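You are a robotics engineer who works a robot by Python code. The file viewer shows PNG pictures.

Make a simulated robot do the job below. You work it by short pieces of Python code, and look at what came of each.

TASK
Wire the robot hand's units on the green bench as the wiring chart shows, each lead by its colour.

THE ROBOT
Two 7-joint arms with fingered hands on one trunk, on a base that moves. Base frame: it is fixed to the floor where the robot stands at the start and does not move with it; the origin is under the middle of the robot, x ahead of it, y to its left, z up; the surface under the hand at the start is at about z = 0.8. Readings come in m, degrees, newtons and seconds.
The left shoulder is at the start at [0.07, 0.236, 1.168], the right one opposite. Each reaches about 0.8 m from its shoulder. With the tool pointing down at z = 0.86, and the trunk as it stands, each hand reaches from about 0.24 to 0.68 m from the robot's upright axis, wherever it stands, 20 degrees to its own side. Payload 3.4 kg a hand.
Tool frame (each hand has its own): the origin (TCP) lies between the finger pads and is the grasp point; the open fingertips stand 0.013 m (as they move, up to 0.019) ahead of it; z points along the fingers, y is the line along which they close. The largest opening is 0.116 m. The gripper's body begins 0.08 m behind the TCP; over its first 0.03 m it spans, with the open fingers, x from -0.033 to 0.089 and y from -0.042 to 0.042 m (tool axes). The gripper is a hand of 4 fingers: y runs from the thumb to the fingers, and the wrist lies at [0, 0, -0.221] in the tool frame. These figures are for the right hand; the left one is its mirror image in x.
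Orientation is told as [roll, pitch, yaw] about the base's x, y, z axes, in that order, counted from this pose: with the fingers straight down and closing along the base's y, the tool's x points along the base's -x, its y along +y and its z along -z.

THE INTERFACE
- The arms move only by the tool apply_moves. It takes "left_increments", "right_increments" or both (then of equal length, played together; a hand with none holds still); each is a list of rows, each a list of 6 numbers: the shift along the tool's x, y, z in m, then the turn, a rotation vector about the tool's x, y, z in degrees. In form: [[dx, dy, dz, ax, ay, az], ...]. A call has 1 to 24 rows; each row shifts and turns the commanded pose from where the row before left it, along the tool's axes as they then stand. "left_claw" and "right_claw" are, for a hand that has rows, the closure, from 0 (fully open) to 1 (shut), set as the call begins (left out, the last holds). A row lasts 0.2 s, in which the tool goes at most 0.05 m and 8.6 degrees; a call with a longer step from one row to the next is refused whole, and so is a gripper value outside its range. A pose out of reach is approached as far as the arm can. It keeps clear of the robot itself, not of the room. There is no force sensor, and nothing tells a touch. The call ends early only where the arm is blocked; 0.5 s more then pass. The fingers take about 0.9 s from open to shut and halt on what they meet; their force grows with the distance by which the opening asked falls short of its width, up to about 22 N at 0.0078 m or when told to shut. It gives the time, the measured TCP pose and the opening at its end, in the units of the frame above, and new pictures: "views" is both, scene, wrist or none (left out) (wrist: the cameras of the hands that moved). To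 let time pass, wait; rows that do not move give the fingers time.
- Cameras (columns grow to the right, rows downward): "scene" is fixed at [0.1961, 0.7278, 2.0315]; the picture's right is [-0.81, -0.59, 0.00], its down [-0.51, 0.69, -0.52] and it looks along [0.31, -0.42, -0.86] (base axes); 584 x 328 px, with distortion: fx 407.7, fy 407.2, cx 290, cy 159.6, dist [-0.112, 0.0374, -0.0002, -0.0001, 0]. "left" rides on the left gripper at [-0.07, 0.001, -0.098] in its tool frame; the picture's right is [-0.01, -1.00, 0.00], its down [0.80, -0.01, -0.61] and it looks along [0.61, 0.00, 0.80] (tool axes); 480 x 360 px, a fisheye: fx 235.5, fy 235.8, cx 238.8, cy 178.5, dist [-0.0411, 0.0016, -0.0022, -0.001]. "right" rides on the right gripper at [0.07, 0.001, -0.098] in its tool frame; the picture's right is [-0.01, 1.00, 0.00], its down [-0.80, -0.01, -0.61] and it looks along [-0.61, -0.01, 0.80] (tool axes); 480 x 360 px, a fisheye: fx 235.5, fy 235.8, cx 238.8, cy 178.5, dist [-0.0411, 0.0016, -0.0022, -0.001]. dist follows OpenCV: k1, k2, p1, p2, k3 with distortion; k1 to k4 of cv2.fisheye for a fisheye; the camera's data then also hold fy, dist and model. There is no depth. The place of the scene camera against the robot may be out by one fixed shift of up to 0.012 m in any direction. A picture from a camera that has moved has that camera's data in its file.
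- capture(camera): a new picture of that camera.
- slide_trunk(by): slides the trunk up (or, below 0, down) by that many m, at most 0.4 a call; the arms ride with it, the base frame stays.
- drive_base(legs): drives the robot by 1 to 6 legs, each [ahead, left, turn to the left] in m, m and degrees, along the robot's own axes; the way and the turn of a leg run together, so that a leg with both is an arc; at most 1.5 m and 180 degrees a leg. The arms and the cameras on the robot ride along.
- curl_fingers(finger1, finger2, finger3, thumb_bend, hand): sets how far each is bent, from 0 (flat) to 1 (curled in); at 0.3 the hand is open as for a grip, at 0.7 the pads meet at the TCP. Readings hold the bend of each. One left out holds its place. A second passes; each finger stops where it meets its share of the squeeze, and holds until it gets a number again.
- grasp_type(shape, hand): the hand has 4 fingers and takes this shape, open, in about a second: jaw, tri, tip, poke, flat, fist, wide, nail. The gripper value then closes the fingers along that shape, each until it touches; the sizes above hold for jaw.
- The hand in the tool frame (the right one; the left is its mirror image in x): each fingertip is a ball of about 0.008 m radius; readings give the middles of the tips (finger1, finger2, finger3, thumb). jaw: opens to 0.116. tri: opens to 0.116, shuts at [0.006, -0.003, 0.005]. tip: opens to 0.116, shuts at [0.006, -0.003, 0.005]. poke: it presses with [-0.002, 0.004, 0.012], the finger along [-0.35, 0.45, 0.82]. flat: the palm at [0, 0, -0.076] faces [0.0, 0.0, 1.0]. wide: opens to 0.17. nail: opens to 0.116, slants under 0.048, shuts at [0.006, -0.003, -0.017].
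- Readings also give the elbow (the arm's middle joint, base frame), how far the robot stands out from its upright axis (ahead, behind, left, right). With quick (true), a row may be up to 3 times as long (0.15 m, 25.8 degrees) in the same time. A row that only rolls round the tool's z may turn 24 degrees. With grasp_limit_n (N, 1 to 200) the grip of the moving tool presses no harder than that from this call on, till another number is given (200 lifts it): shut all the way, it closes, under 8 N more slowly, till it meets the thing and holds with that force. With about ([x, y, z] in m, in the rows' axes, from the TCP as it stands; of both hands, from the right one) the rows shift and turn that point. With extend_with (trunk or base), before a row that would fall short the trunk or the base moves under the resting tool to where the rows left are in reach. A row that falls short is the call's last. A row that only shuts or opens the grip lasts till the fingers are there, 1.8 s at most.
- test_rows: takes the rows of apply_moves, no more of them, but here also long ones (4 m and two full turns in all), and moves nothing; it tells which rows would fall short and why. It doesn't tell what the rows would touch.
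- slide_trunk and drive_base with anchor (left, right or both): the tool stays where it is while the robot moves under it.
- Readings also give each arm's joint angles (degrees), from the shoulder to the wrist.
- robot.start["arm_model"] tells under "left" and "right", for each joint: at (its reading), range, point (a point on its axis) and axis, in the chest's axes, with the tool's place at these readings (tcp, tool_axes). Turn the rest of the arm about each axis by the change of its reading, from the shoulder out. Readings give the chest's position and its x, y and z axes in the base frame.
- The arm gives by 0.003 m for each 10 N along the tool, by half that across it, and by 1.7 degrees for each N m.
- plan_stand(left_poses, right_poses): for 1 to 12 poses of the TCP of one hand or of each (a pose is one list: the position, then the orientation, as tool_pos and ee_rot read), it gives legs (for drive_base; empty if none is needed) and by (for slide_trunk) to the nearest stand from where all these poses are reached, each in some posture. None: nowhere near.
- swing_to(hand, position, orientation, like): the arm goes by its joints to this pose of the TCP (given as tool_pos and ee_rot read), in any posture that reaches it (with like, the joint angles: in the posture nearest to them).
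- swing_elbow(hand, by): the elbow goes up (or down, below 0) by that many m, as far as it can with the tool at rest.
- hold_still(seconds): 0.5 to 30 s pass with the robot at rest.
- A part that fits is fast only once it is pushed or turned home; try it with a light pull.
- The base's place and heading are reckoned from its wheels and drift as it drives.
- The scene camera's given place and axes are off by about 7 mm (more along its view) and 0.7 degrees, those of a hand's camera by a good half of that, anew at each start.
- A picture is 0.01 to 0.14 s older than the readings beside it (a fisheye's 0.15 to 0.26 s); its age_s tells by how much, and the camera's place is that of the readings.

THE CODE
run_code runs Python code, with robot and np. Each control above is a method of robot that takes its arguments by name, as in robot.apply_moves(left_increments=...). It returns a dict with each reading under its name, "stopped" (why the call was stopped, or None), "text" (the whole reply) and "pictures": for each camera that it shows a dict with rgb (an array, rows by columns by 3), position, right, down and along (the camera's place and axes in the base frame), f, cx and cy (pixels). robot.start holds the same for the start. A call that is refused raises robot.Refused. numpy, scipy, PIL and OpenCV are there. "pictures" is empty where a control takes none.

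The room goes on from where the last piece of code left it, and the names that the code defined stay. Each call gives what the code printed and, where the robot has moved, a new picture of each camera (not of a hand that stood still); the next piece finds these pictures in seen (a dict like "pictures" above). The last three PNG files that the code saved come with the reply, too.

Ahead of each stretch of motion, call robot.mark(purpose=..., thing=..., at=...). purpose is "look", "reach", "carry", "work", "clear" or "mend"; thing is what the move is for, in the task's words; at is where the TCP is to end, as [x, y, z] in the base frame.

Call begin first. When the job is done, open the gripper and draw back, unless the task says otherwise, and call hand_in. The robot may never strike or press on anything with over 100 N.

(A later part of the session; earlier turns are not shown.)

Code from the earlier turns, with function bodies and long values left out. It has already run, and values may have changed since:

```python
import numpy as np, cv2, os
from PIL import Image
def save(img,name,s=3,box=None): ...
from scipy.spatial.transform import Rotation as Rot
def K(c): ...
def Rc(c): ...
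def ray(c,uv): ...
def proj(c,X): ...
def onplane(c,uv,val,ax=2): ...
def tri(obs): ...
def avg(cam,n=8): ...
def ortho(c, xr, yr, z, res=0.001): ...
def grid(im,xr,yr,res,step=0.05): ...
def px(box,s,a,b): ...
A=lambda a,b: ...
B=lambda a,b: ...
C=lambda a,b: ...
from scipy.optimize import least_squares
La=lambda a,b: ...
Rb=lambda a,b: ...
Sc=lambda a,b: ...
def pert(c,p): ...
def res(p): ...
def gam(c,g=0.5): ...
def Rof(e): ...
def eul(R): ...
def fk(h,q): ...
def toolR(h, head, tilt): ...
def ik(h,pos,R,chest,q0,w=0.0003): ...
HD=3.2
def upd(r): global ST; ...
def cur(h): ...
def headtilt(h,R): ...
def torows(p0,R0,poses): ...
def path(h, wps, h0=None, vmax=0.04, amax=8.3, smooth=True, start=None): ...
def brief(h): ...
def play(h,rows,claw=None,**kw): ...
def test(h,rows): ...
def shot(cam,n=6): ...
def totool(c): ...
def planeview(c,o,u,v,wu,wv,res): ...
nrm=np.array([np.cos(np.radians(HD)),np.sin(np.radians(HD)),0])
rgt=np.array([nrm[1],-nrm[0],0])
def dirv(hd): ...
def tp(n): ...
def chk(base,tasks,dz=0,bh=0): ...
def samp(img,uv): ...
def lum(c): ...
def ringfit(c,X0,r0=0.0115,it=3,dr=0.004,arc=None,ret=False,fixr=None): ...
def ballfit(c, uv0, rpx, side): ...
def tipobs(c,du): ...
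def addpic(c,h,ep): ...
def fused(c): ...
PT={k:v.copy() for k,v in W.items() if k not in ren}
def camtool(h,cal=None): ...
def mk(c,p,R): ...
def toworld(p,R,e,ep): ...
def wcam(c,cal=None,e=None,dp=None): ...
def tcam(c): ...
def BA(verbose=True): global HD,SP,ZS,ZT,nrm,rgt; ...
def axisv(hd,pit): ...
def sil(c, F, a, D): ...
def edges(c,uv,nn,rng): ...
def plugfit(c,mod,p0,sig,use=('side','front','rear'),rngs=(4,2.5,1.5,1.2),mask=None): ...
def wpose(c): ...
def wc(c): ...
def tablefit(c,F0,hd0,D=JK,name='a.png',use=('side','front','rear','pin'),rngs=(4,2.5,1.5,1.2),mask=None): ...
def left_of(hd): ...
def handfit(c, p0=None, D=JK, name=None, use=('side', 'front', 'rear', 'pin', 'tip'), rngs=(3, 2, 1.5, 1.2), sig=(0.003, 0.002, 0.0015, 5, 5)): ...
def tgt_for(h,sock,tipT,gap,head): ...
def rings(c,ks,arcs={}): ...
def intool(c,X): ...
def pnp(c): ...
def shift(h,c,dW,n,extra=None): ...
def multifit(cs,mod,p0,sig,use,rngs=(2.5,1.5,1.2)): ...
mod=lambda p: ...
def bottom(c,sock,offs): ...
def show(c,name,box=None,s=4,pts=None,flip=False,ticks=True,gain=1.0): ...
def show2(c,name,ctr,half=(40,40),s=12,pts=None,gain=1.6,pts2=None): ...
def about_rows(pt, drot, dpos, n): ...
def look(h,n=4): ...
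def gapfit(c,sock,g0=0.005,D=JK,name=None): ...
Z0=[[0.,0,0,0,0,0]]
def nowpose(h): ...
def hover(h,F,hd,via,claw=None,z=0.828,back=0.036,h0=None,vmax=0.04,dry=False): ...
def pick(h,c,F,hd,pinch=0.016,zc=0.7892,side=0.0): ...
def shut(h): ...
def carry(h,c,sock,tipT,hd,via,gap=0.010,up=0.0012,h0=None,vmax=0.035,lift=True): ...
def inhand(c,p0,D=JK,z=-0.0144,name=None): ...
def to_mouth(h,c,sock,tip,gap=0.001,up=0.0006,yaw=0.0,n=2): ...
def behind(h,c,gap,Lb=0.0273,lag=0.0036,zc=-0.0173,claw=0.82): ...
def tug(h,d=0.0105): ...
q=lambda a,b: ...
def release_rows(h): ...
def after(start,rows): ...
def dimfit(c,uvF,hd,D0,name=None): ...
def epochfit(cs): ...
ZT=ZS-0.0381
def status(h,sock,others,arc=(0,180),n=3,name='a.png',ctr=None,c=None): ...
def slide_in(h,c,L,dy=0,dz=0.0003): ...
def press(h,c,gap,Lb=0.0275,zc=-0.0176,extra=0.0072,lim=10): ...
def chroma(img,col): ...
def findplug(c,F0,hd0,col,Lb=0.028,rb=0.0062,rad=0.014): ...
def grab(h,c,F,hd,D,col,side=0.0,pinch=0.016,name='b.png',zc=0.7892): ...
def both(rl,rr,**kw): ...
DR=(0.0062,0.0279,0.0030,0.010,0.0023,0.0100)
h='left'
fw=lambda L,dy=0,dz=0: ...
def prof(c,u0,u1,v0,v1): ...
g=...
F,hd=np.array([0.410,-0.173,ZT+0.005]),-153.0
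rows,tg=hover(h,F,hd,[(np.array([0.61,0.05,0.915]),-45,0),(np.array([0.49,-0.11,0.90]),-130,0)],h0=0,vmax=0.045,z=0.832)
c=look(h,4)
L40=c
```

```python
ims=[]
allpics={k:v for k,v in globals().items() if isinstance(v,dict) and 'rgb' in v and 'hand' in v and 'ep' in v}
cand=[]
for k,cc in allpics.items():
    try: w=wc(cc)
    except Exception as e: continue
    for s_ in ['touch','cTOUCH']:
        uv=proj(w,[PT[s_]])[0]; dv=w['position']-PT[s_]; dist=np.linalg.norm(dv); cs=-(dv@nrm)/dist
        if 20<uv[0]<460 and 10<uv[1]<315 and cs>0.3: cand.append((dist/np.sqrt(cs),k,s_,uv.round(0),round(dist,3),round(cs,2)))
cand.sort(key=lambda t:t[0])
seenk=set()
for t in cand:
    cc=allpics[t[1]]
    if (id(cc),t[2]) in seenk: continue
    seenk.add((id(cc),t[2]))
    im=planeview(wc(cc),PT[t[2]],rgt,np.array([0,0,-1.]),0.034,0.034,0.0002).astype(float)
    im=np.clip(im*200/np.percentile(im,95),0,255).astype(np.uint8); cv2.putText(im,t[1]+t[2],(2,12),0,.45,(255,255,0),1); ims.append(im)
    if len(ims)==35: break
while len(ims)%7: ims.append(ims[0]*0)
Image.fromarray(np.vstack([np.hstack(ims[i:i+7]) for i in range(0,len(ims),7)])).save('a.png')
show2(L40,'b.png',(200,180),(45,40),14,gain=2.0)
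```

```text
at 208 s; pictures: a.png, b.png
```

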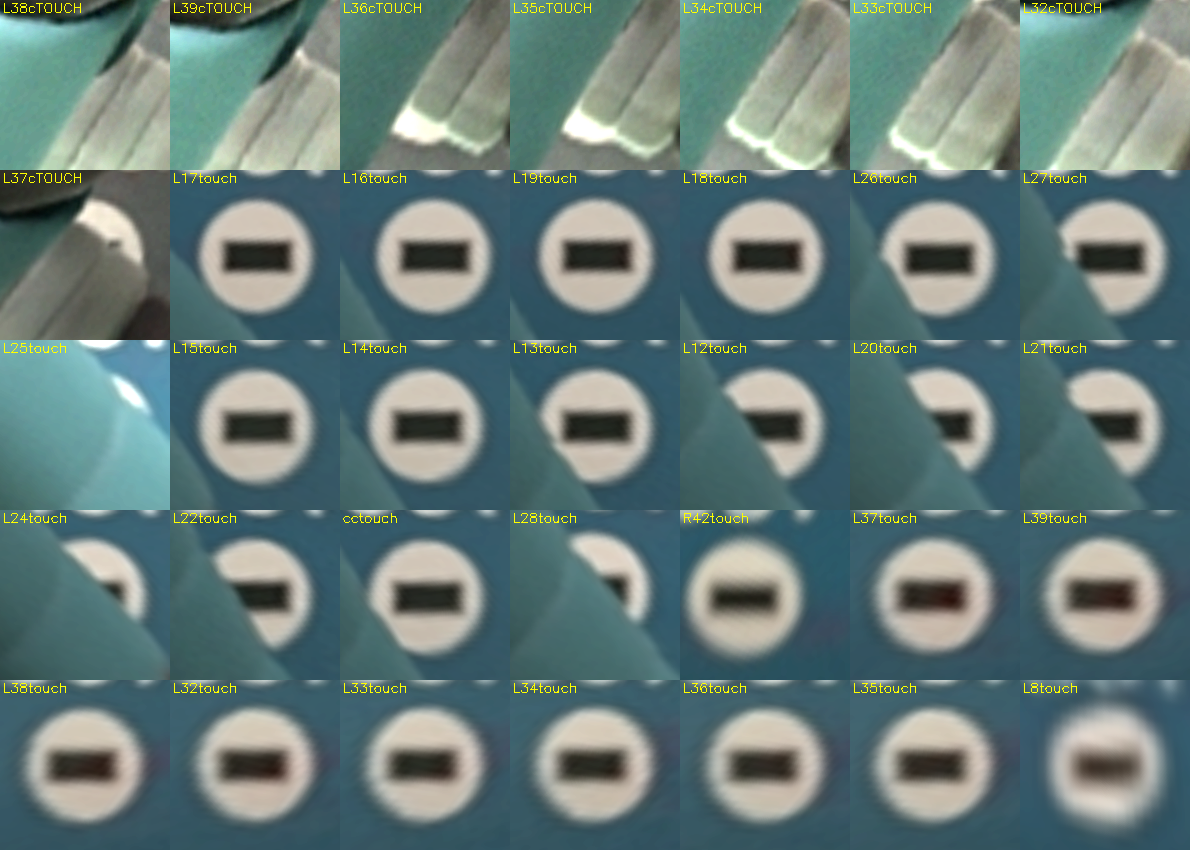

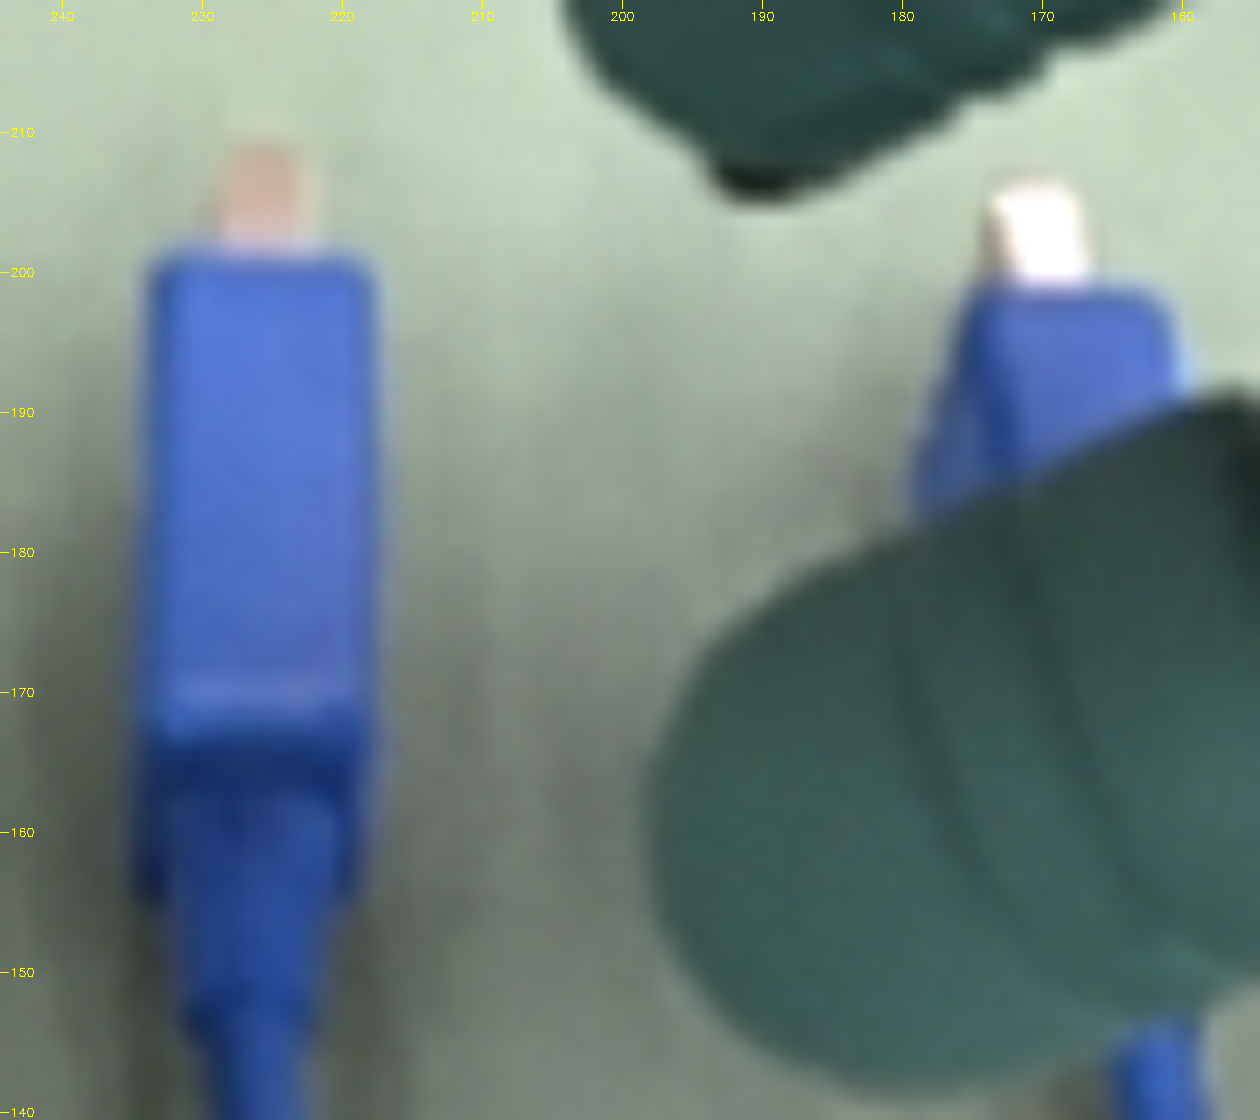

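```python
w=wc(L40)
def boxpts(F,hd,W,H,L,Wp,Hp,Lp,pitch=0,roll=0,frame=None):
    # F: centre of the body's front face; returns dict of edges (pairs of 3D points)
    a=axisv(hd,pitch) if frame is None else frame[0]; l=left_of(hd) if frame is None else frame[1]; u=np.cross(a,l) if frame is None else frame[2]
    cr,sr=np.cos(np.radians(roll)),np.sin(np.radians(roll)); l,u=l*cr+u*sr,u*cr-l*sr
    P=lambda x,y,z:F+a*x+l*y+u*z
    return dict(front=(P(0,W/2,H/2),P(0,-W/2,H/2)),rear=(P(-L,W/2,H/2),P(-L,-W/2,H/2)),left=(P(0,W/2,H/2),P(-L,W/2,H/2)),right=(P(0,-W/2,H/2),P(-L,-W/2,H/2)),
      rl=(P(-L,W/2,H/2),P(-L,W/2,-H/2)),rr=(P(-L,-W/2,H/2),P(-L,-W/2,-H/2)),rb=(P(-L,W/2,-H/2),P(-L,-W/2,-H/2)),
      fl=(P(0,W/2,H/2),P(0,W/2,-H/2)),bl=(P(0,W/2,-H/2),P(-L,W/2,-H/2)),
      tip=(P(Lp,Wp/2,Hp/2),P(Lp,-Wp/2,Hp/2)),pl=(P(Lp,Wp/2,Hp/2),P(0,Wp/2,Hp/2)),pr=(P(Lp,-Wp/2,Hp/2),P(0,-Wp/2,Hp/2)))
def res(p):
    x,y,hd,W,H,L,Lp,x1,y1,hd1=p
    E=boxpts(np.array([x,y,ZT+H/2]),hd,W,H,L,0.0045,0.012,Lp); E1=boxpts(np.array([x1,y1,ZT+H/2]),hd1,W,H,L,0.0045,0.012,Lp)
    q=lambda X:proj(w,[X])[0]
    r=[q(E['front'][0])-[233.8,201.4],q(E['front'][1])-[217.7,201.3],q(E['rear'][0])-[234.6,167.3],q(E['rear'][1])-[217.0,167.3],
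       (q(E['rb'][0])-[235.0,154.5])*.7,(q(E['rb'][1])-[219.0,154.7])*.7,[q((E['tip'][0]+E['tip'][1])/2)[1]-209.3],
       q(E1['front'][0])-[174.6,199.2],q(E1['front'][1])-[160.3,198.6],(q(E1['fl'][1])-[179.6,185.0])*.5,q((E1['tip'][0]+E1['tip'][1])/2)-[170.7,206.6],[(hd1+153)/5]]
    return np.concatenate(r)
s=least_squares(res,[0.41,-0.17,-153,0.0105,0.017,0.024,0.012,0.39,-0.135,-153],x_scale=[.001,.001,1,.001,.001,.001,.001,.001,.001,1]); print(s.x.round(4),s.fun.round(1))
x,y,hdB,W,H,L,Lp,x1,y1,hdB1=s.x
pts=[]
for Fq,hq in [((x,y),hdB),((x1,y1),hdB1)]:
    E=boxpts(np.array([*Fq,ZT+H/2]),hq,W,H,L,0.0045,0.012,Lp)
    for k,(a,b) in E.items(): pts+=list(proj(w,np.linspace(a,b,7)))
show2(L40,'a.png',(200,180),(45,40),14,gain=2.0,pts=np.array(pts))
FB=np.array([x,y,ZT+H/2]); FB1=np.array([x1,y1,ZT+H/2]); print(intool(L40,FB),intool(L40,FB1),L40['tips'],wpose(L40)[0])
```

```text
[ 4.067000e-01 -1.698000e-01 -1.537757e+02  1.030000e-02  1.470000e-02
  2.670000e-02  8.600000e-03  3.897000e-01 -1.344000e-01 -1.519928e+02] [-0.   0.2  0.2 -0.2  0.1  0.3 -0.1 -0.1 -0.   0.  -0.2 -0.4 -0.   0.3
 -0.2  0.2  0.1 -0.3  0.1 -0.3  0.1  0.2]
[0.03617127 0.00655898 0.02589859] [0.03512804 0.04582715 0.02591516] [[-0.0192  0.0231 -0.0177]
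 [ 0.0186  0.0229 -0.0178]
 [ 0.0188 -0.0231 -0.0169]
 [-0.0193 -0.0229 -0.0169]] [ 0.44172318 -0.15912982  0.83411817]
at 208 s; pictures: a.png
```

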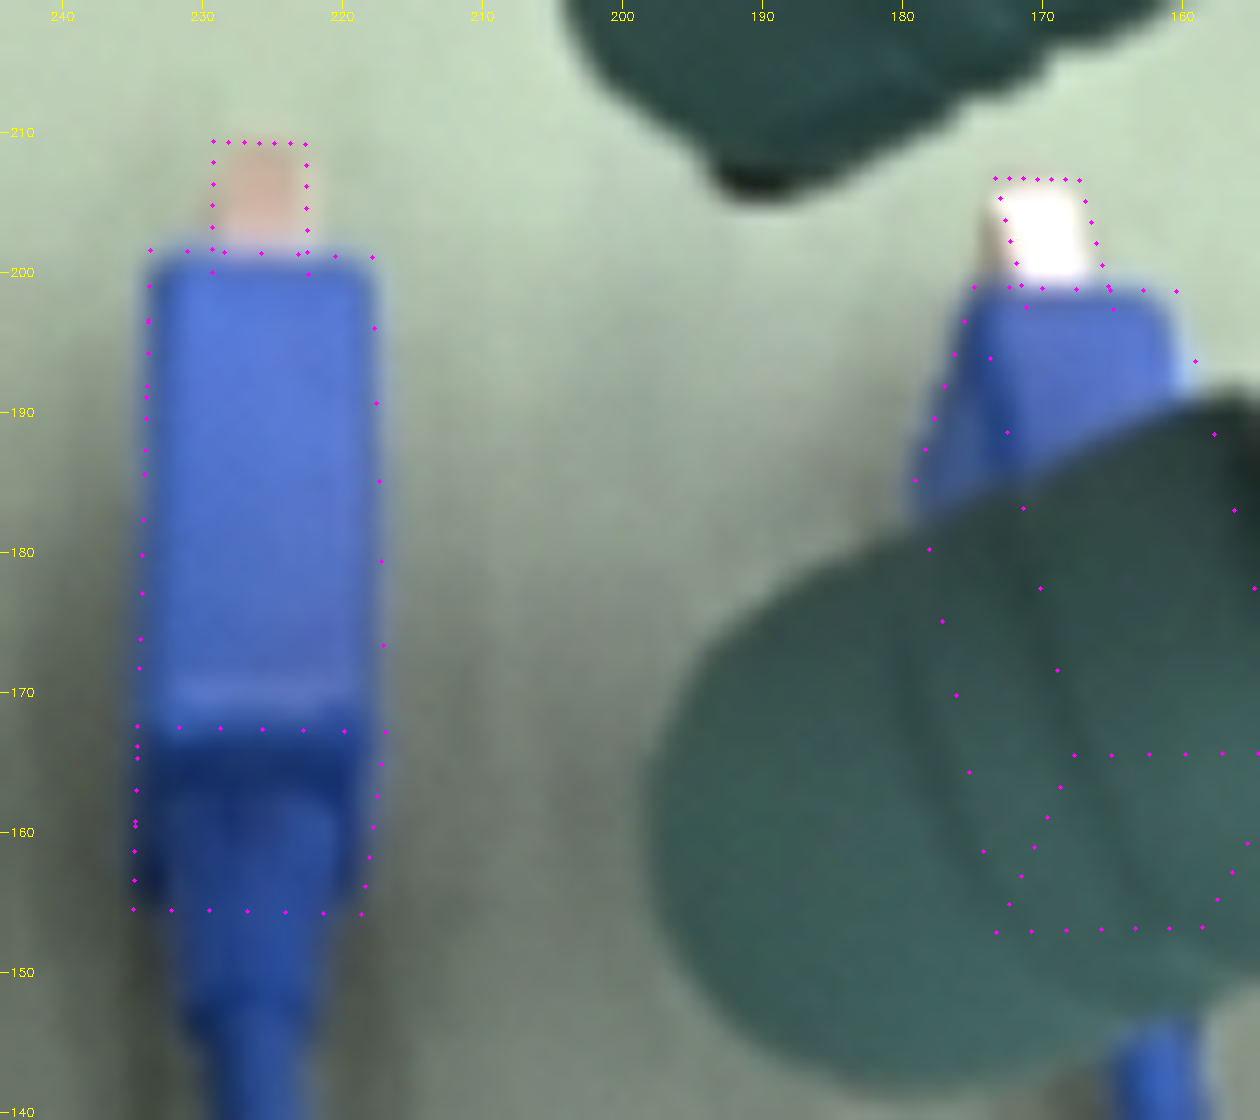

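```python
robot.mark(purpose='work',thing="blue lead's first plug: tip it flat to match the level slot",at=[0.448,-0.173,0.802])
dz=wpose(L40)[0][2]-0.7972
rows=[[0,-0.0005,dz*0.4,0,0,0],[0,-0.0005,dz*0.36,0,0,0],[0,0,dz*0.24,0,0,0],[0,-0.003,0,0,0,0],[0,-0.0035,-0.0025,0,0,0],[0,-0.004,-0.002,0,0,0],[0,-0.004,-0.001,0,0,0]]+Z0*2
play(h,[[float(v) for v in r] for r in rows])
c=look(h,4); L41=c; print(wpose(c)[0].round(4))
show2(c,'b.png',(230,205),(55,55),9,gain=2.0)
```

```text
left pos [ 0.4491 -0.1756  0.8021] head/tilt [-153.    -0.4] rot [-0.1, -0.4, 27.0] w 0.0301 q [81.0, -12.8, -109.0, 90.3, 80.3, -73.4, -136.7] elbow [0.5001, 0.1115, 1.1156] t 209.8 stopped None
[ 0.4482 -0.1732  0.8028]
at 210 s; pictures: scene, left, b.png
```

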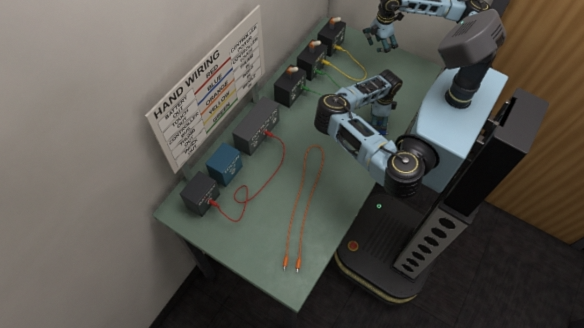

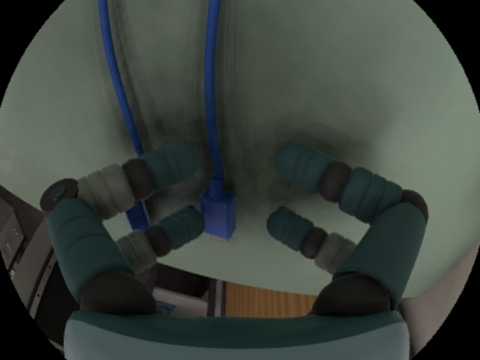

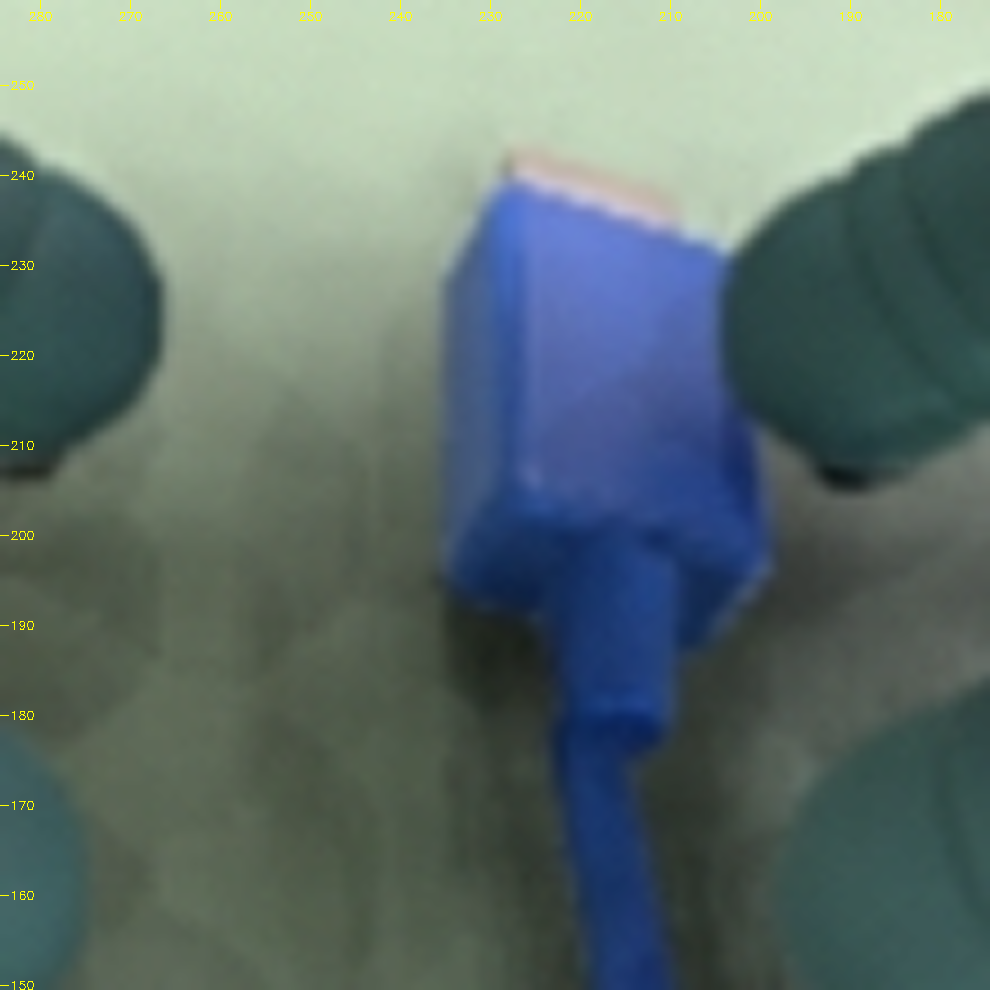

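```python
r=upd(robot.hold_still(seconds=0.5))
c=look(h,4); L42=c; print(wpose(c)[0].round(4))
show2(c,'b.png',(220,205),(45,45),11,gain=2.0)
```

```text
[ 0.4483 -0.1732  0.8029]
at 211 s; pictures: scene, b.png
```

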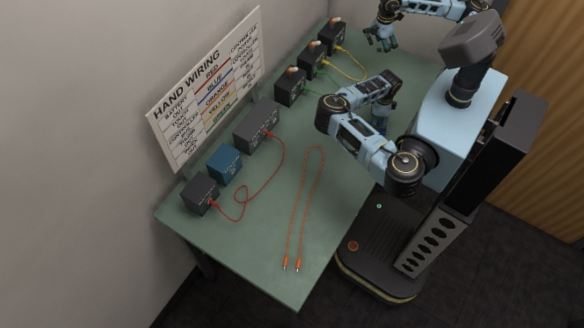

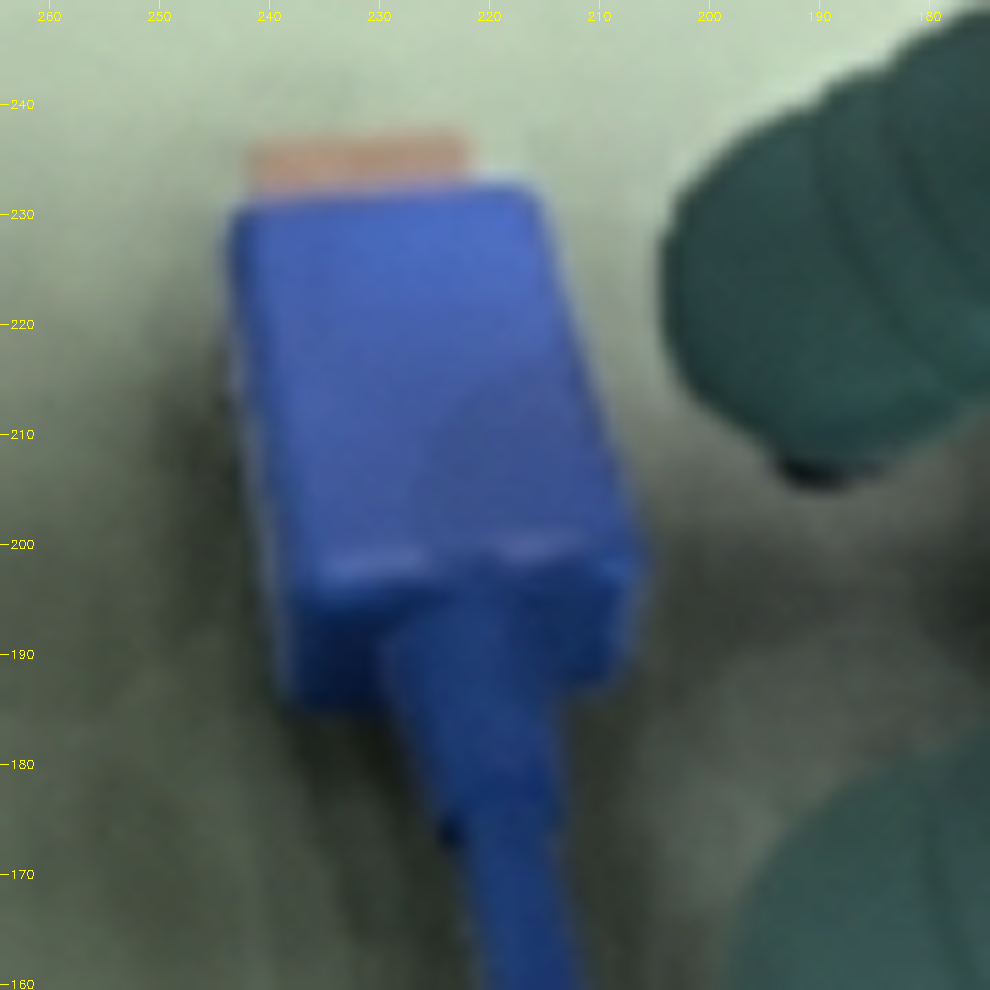

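```python
def bedges(F,a,l,u,D):
    W,H,L,Wp,Hp,Lp=D; P=lambda x,y,z:F+a*x+l*y+u*z; e=0.0005
    E={'front':(P(-e,W*.42,H/2),P(-e,-W*.42,H/2),a),'rear':(P(-L,W*.42,H/2-e),P(-L,-W*.42,H/2-e),-a),
       'left':(P(-.002,W/2,H/2-2*e),P(-L+.002,W/2,H/2-2*e),l),'right':(P(-.002,-W/2,H/2-2*e),P(-L+.002,-W/2,H/2-2*e),-l),
       'rbl':(P(-L+e,W*.42,-H/2),P(-L+e,W*.3,-H/2),-a),'rbr':(P(-L+e,-W*.42,-H/2),P(-L+e,-W*.3,-H/2),-a),
       'tip':(P(Lp,Wp*.38,Hp/2),P(Lp,-Wp*.38,Hp/2),a),'pl':(P(Lp-.001,Wp/2,Hp/2),P(Lp-.003,Wp/2,Hp/2),l),'pr':(P(Lp-.001,-Wp/2,Hp/2),P(Lp-.003,-Wp/2,Hp/2),-l)}
    n={'front':10,'rear':10,'left':12,'right':12,'rbl':3,'rbr':3,'tip':7,'pl':2,'pr':2}
    Pn=np.concatenate([np.linspace(v[0],v[1],n[k]) for k,v in E.items()]); N=np.concatenate([np.tile(v[2],(n[k],1)) for k,v in E.items()])
    T=np.concatenate([np.tile(v[1]-v[0],(n[k],1)) for k,v in E.items()]); lab=np.concatenate([[k]*n[k] for k in E])
    return Pn,N,T,lab
def boxfit(c,mod,p0,sig,use,rngs=(4,2.5,1.5,1.2),mask=None):
    p=np.array(p0,float); p0=p.copy(); sig=np.array(sig,float)
    for rng in rngs:
        P_,N,T,lab=bedges(*mod(p)); uv=proj(c,P_); t=proj(c,P_+T*0.01)-uv; nn=np.stack([-t[:,1],t[:,0]],1); nn*=np.sign((nn*(proj(c,P_+N*1e-4)-uv)).sum(1))[:,None]; nn/=np.linalg.norm(nn,axis=1)[:,None]
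        o,st=edges(c,uv,nn,rng); E=uv+nn*o[:,None]; w=np.isin(lab,use)*np.clip(st/8,0,1)
        if mask is not None: w=w*mask(uv,lab)
        s=least_squares(lambda q:np.r_[w*((proj(c,bedges(*mod(q))[0])-E)*nn).sum(1)/0.4,(q-p0)/sig],p,loss='soft_l1',x_scale=sig); p=s.x
    sd=np.sqrt(np.diag(np.linalg.inv(s.jac.T@s.jac)))
    return p,proj(c,bedges(*mod(p))[0]),sd
UP=np.array([0,0,1.])
w=wc(L42); F0=onplane(w,[(229.5,231.8)],ZT+0.0103)[0]
mod=lambda p:(np.array([p[0],p[1],ZT+p[4]/2]),axisv(p[2],0),left_of(p[2]),UP,(p[3],p[4],p[5],p[6],0.0045,p[7]))
p,uv,sd=boxfit(w,mod,[F0[0],F0[1],-144,0.0175,0.0103,0.0267,0.012,0.009],[.003,.003,5,.002,.0005,.002,.001,.002],('front','rear','left','right','rbl','rbr','tip','pl','pr'))
print(p.round(4),sd.round(4)); show2(L42,'a.png',(225,205),(35,40),12,gain=2.0,pts=uv)
FB=mod(p)[0]; hdB=p[2]; DB=mod(p)[4]; print((intool(L42,FB)*1000).round(1))
```

```text
[ 4.155000e-01 -1.870000e-01 -1.448369e+02  1.730000e-02  1.030000e-02
  2.640000e-02  1.210000e-02  7.900000e-03] [3.00e-04 2.00e-04 3.25e-01 1.00e-04 2.00e-04 2.00e-04 3.00e-04 2.00e-04]
[35.4  2.9 -3.1]
at 211 s; pictures: a.png
```

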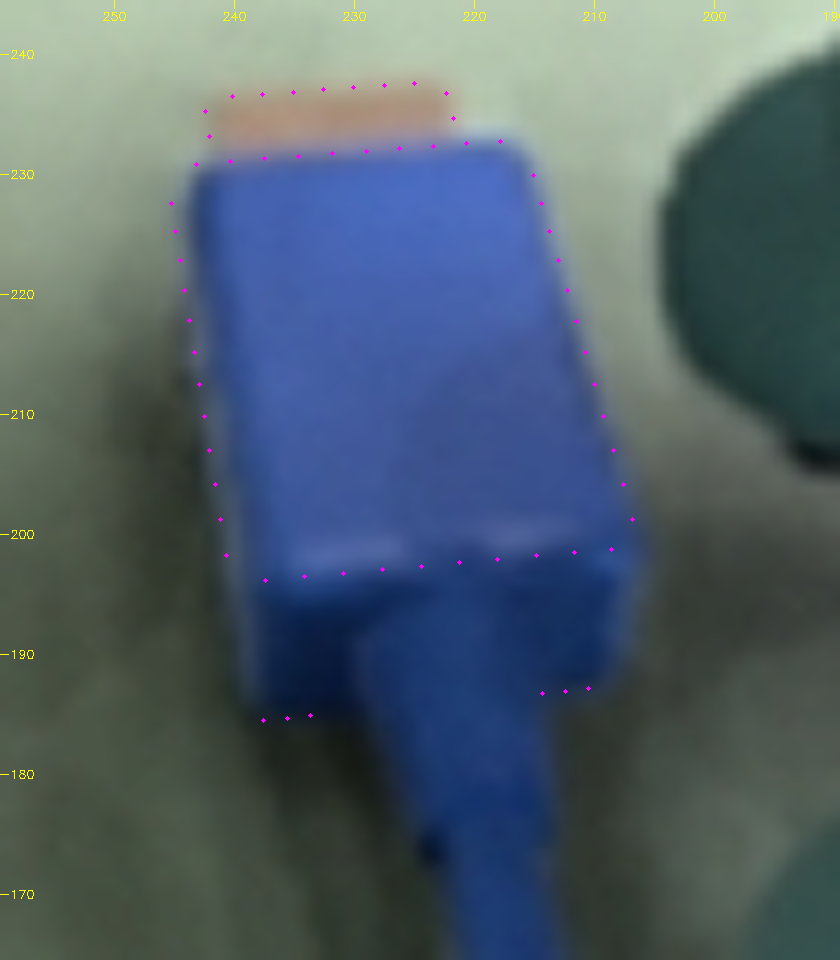

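```python
DB=(0.0165,0.0103,0.0266,0.012,0.0045,0.0083)
def btable(c,F0,hd0,name=None,use=('front','rear','left','right','tip','pl','pr'),rngs=(4,2.5,1.5,1.0),mask=None):
    w=wc(c); mod=lambda p:(np.array([p[0],p[1],ZT+DB[1]/2]),axisv(p[2],0),left_of(p[2]),UP,DB)
    p,uv,sd=boxfit(w,mod,[F0[0],F0[1],hd0],[.004,.004,6],use,rngs,mask)
    if name: show2(c,name,uv.mean(0),(35,40),11,gain=2.0,pts=uv)
    print('blue',p.round(4),'in tool',(intool(c,mod(p)[0])*1000).round(1)); return mod(p)[0],p[2]
def bhand(c,p0,sig=(1e-5,.002,.003,5,8,8),name=None,use=('front','rear','left','right','tip','pl','pr'),rngs=(3,2,1.5,1.0)):
    # left hand; p: ahead,y,z of the front face's centre, yaw (to +y), pitch (nose up), roll (left side up)
    t=tcam(c)
    def mod(p):
        R=Rot.from_euler('zyx',[p[3],p[4],0],degrees=True).as_matrix()@Rot.from_euler('x',p[5],degrees=True).as_matrix()
        return np.array(p[:3]),R[:,0],-R[:,1],-R[:,2],DB
    tipv=proj(t,c['tips'][1:3])[:,1].mean()
    mask=lambda uv,lab:~(np.isin(lab,('left','right'))&(np.abs(uv[:,1]-tipv)<9))
    p,uv,sd=boxfit(t,mod,p0,sig,use,rngs,mask); F,a,l,u,_=mod(p); tip=F+a*DB[5]
    print('in hand',(p[:3]*1000).round(1),'yaw,pitch,roll',p[3:].round(1),'sd',(sd[:3]*1000).round(1),sd[3:].round(1),'tip',(tip*1000).round(1))
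    if name: show2(c,name,(235,228),(35,42),11,gain=2.0,pts=uv)
    return p,tip
FB,hdB=btable(L42,FB,hdB,rngs=(1.0,1.0))
robot.mark(purpose='reach',thing="blue lead's first plug",at=[0.444,-0.168,0.79])
d=pick(h,L42,FB,hdB,pinch=0.0165,zc=0.7888)
FB,hdB=btable(d,FB,hdB,'a.png'); L43=d
it=intool(d,FB); assert abs(it[1])<0.004 and 0.031<it[0]<0.040
play(h,[[0,0,-0.0003,0,0,0]]+Z0*3,claw=1.0,grasp_limit_n=8)
d=look(h,3); print((d['tips']*1000).round(1).tolist(),wpose(d)[0].round(4)); L44=d
FB,hdB=btable(d,FB-wpose(d)[1][:,1]*it[1],hdB,None,use=('front','rear','tip','pl','pr')); it=intool(d,FB)
pB,tip=bhand(d,[it[0],it[1],it[2],0,0,0],name='b.png')
```

```text
blue [   0.4154   -0.1869 -144.7093] in tool [35.5  3.  -3.1]
left pos [ 0.4449 -0.1685  0.7919] head/tilt [-145.1    0.2] rot [0.4, 0.2, 34.9] w 0.0302 q [79.4, -11.7, -109.8, 90.9, 79.1, -72.8, -129.0] elbow [0.5001, 0.1181, 1.1094] t 211.7 stopped None
down [[-0.0187, 0.0236, -0.018], [0.0189, 0.022, -0.0183], [0.0187, -0.0228, -0.0182], [-0.0196, -0.023, -0.0184]] [ 0.4444 -0.1663  0.7922]
blue [   0.4158   -0.1858 -145.0477] in tool [ 34.7   0.7 -13.4]
left pos [ 0.4459 -0.1674  0.792 ] head/tilt [-1.453e+02  1.000e-01] rot [0.2, 0.1, 34.7] w 0.0038 q [79.5, -11.7, -109.8, 90.9, 79.0, -72.8, -129.0] elbow [0.5001, 0.1181, 1.1094] t 213.2 stopped None
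[[-18.7, 9.4, -16.0], [19.1, 16.2, -17.6], [18.6, -15.7, -17.3], [-18.9, -6.9, -16.6]] [ 0.445  -0.1659  0.7927]
blue [   0.4157   -0.1874 -143.8739] in tool [ 36.3  -0.7 -13. ]
in hand [ 36.3  -0.6 -13.1] yaw,pitch,roll [-1.5  1.   1.2] sd [0.  0.1 0.1] [0.4 0.3 1.1] tip [ 44.6  -0.8 -13.3]
at 213 s; pictures: scene, left, a.png, b.png
```

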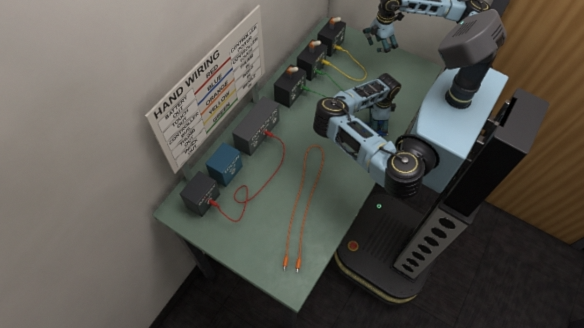

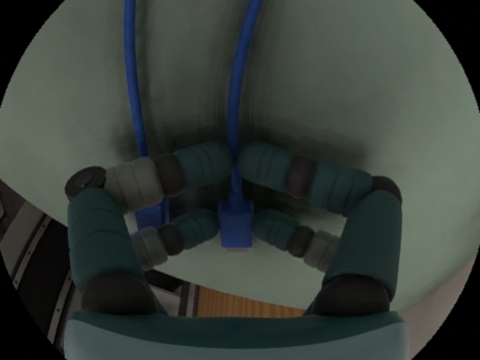

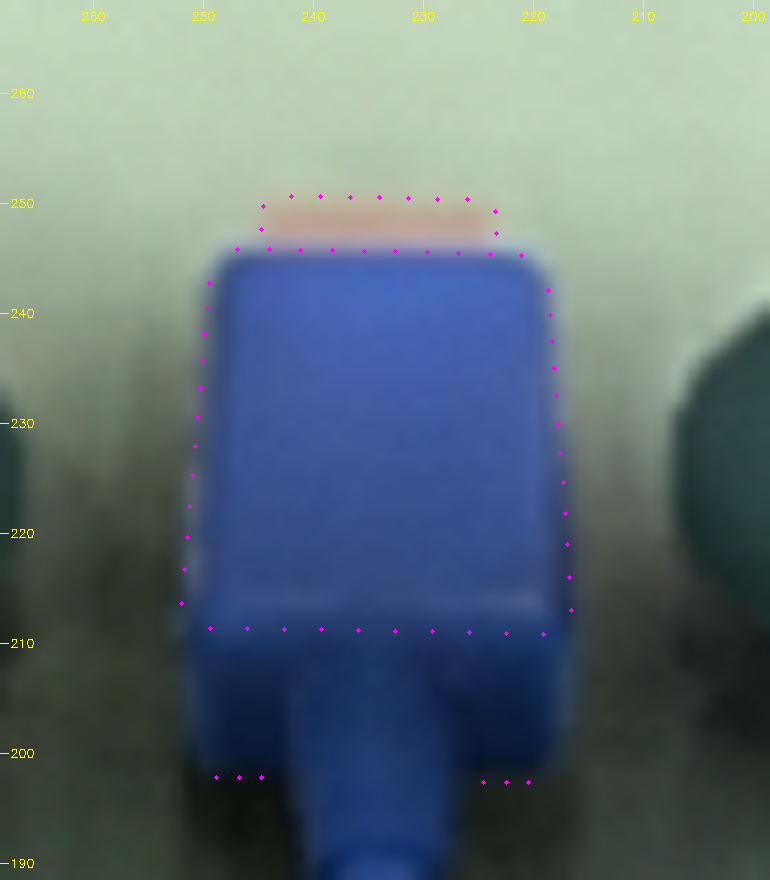

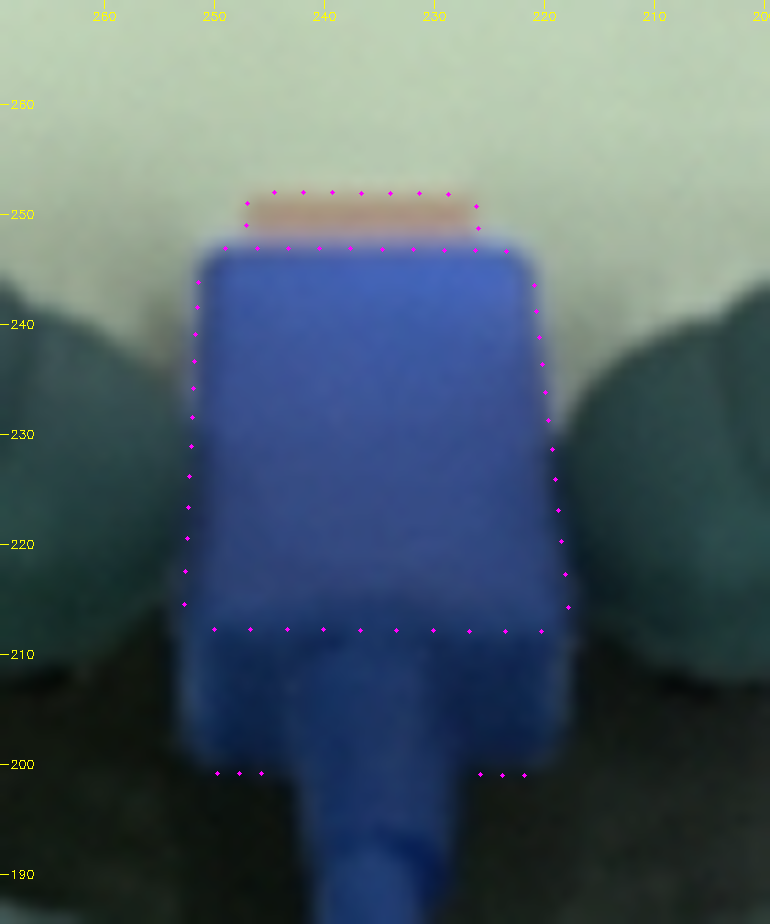

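```python
robot.mark(purpose='carry',thing="blue lead's first plug to TOUCH OUT",at=[0.684,0.31,0.826])
play(h,[[0,0,-0.008,0,0,0]]*2+Z0,claw=1.0,grasp_limit_n=8)
d=look(h,1); print((d['tips']*1000).round(1).tolist(),wpose(d)[0].round(4))
pB2,tip=bhand(d,pB,name='c.png')
assert abs(pB2[2]-pB[2])<0.002 and abs(pB2[4])<8
VIA=[(np.array([0.455,-0.165,0.85]),-142,0),(np.array([0.53,-0.145,0.885]),-118,0),(np.array([0.61,-0.03,0.895]),-70,0),(np.array([0.62,0.18,0.885]),-25,0),(np.array([0.622,0.30,0.865]),HD-1,0)]
rows,tg=carry(h,d,'touch',tip,HD-1.0,VIA,gap=0.010,vmax=0.045,h0=-145,up=0.0005,lift=False)
play(h,rows+Z0)
c=look(h,3); L45=c; rings(c,['touch','bat','cTOUCH'],{'touch':(0,180),'bat':(20,160)}); print((c['tips']*1000).round(1).tolist())
pB3,tip=bhand(c,pB2,name='b.png'); show2(c,'a.png',(235,240),(35,42),11,gain=2.0)
```

```text
left pos [ 0.4465 -0.1682  0.8058] head/tilt [-145.4    0.2] rot [0.3, 0.2, 34.6] w 0.0043 q [80.8, -11.0, -108.1, 92.6, 80.1, -74.3, -128.8] elbow [0.5019, 0.1177, 1.1127] t 214.2 stopped None
[[-18.5, 7.6, -19.2], [19.3, 14.1, -18.4], [18.5, -14.4, -18.6], [-19.0, -7.4, -17.4]] [ 0.4459 -0.1656  0.8066]
in hand [ 36.3  -0.6 -13.3] yaw,pitch,roll [-1.3 -1.4 -0.3] sd [0.  0.1 0.1] [0.4 0.2 0.9] tip [ 44.6  -0.8 -13.1]
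23 rows
every row is in reach
left fingertips at the last pose, as now bent (base frame): [[0.664, 0.299, 0.843], [0.703, 0.294, 0.843], [0.702, 0.323, 0.843], [0.664, 0.314, 0.843]]
left pos [0.6837 0.3087 0.8261] head/tilt [1.7 0. ] rot [0.0, 0.0, -178.3] w 0.0039 q [84.2, 57.8, -103.3, 84.2, 88.7, -71.4, -61.2] elbow [0.4112, 0.4169, 1.1453] t 219.5 stopped None
  touch [234.7 258.2] 11.03 [ 0.  -0.6  1.1] 0.02 48
  bat [406.8 242.3] 11.34 [-0.   0.   1.1] 0.08 73
  cTOUCH [ 67.8 241.3] 11.13 [ 0.  -0.9  0.6] 0.07 54
[[-18.5, 7.6, -19.2], [19.3, 14.1, -18.4], [19.1, -14.6, -17.9], [-19.0, -7.4, -17.4]]
in hand [ 36.3  -0.9 -14.3] yaw,pitch,roll [-3.7  1.3 -3.7] sd [0.  0.2 0.1] [1.  0.3 1.5] tip [ 44.6  -1.4 -14.5]
at 220 s; pictures: scene, left, c.png, b.png, a.png
```

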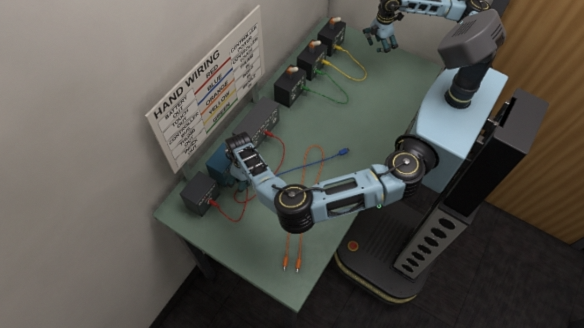

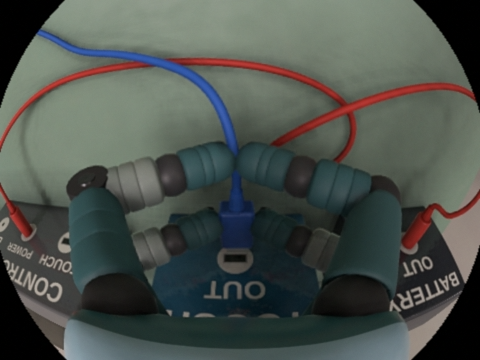

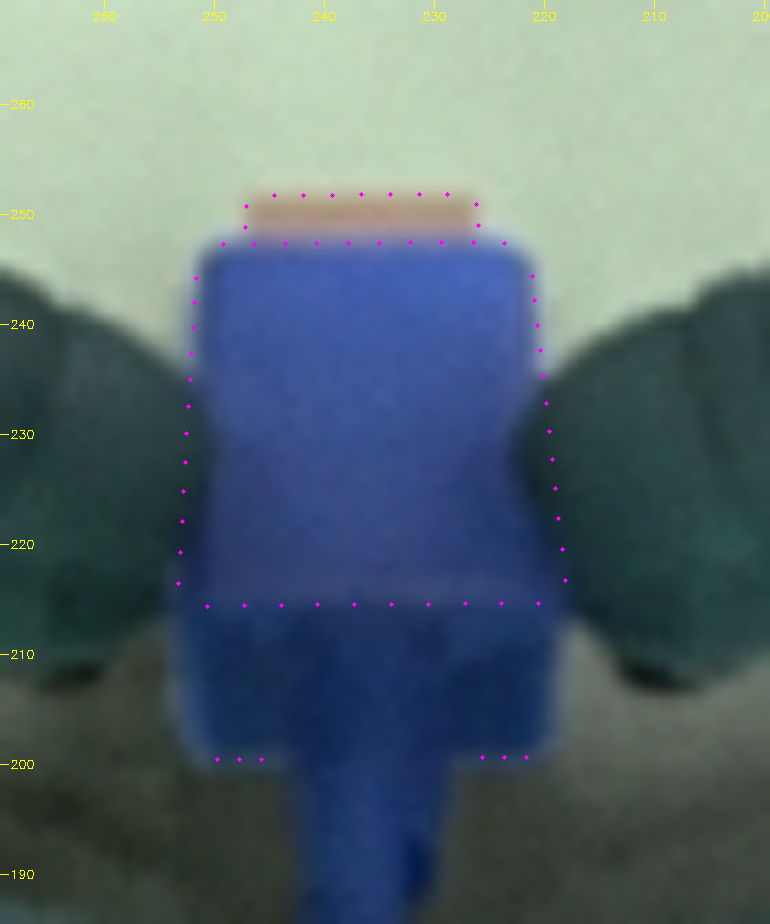

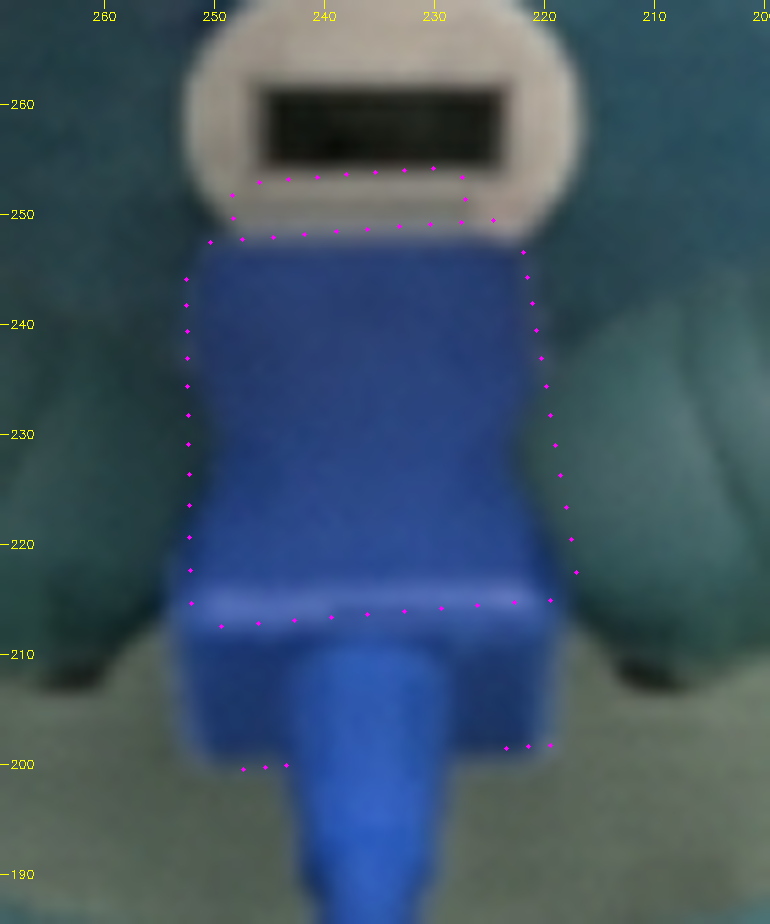

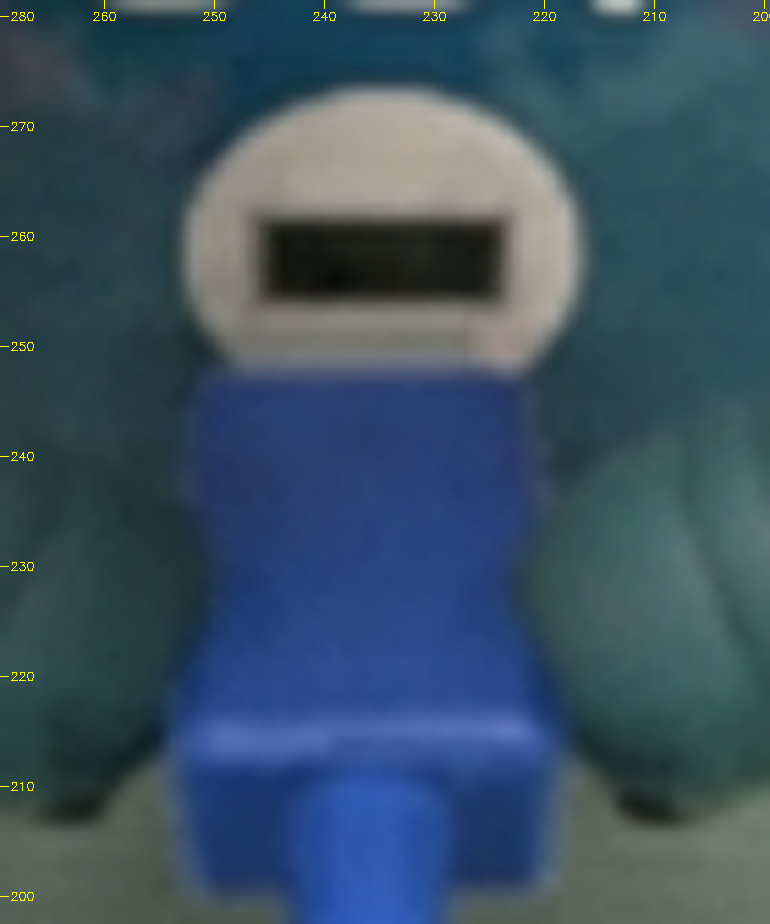

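```python
pnp(c); c['hole']=intool(c,PT['touch']); print((c['hole']*1000).round(1), headtilt(h,wpose(c)[1]))
tip=np.array([0.0446,-0.0009,-0.0132])
robot.mark(purpose='work',thing="blue plug into TOUCH OUT",at=[0.702,0.31,0.826])
play(h,to_mouth(h,c,'touch',tip,gap=0.0015,up=0.0,yaw=0)+Z0)
c=look(h,3); rings(c,['touch','bat','cTOUCH'],{'touch':(0,180),'bat':(20,160)}); pnp(c); c['hole']=intool(c,PT['touch']); e=c['hole']-tip; print('err',(e*1000).round(1),(c['tips']*1000).round(1).tolist())
show2(c,'a.png',(235,238),(30,34),14,gain=2.2,pts=[c['obs']['touch']]); L46=c
```

```text
pnp [ 0.3  0.5 -1.1] [-0.07  0.03  0.01] 2.5
[ 53.9   0.3 -13.7] (np.float64(2.000978038138058), np.float64(0.0006042670713946757))
to mouth [ 7.8  1.2 -0.5]
left pos [0.6916 0.3082 0.8257] head/tilt [1.7 0. ] rot [0.0, 0.0, -178.3] w 0.0039 q [83.9, 56.1, -102.8, 81.8, 89.2, -71.6, -62.0] elbow [0.418, 0.4117, 1.1423] t 220.4 stopped None
  touch [238.3 250.6] 11.08 [-0.   0.4  0.2] 0.01 32
  bat [413.1 235.2] 11.23 [-0.1  1.1  0.3] 0.04 74
  cTOUCH [ 65.  234.8] 11.09 [ 0.  -0.3 -0.3] 0.08 57
pnp [ 0.5 -0.4 -0.5] [-0.09  0.01  0.01] 1.4
err [ 1.4 -0.8 -0.3] [[-18.5, 7.6, -19.2], [19.3, 14.1, -18.4], [19.1, -14.6, -17.9], [-19.0, -7.4, -17.4]]
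at 221 s; pictures: scene, left, a.png
```

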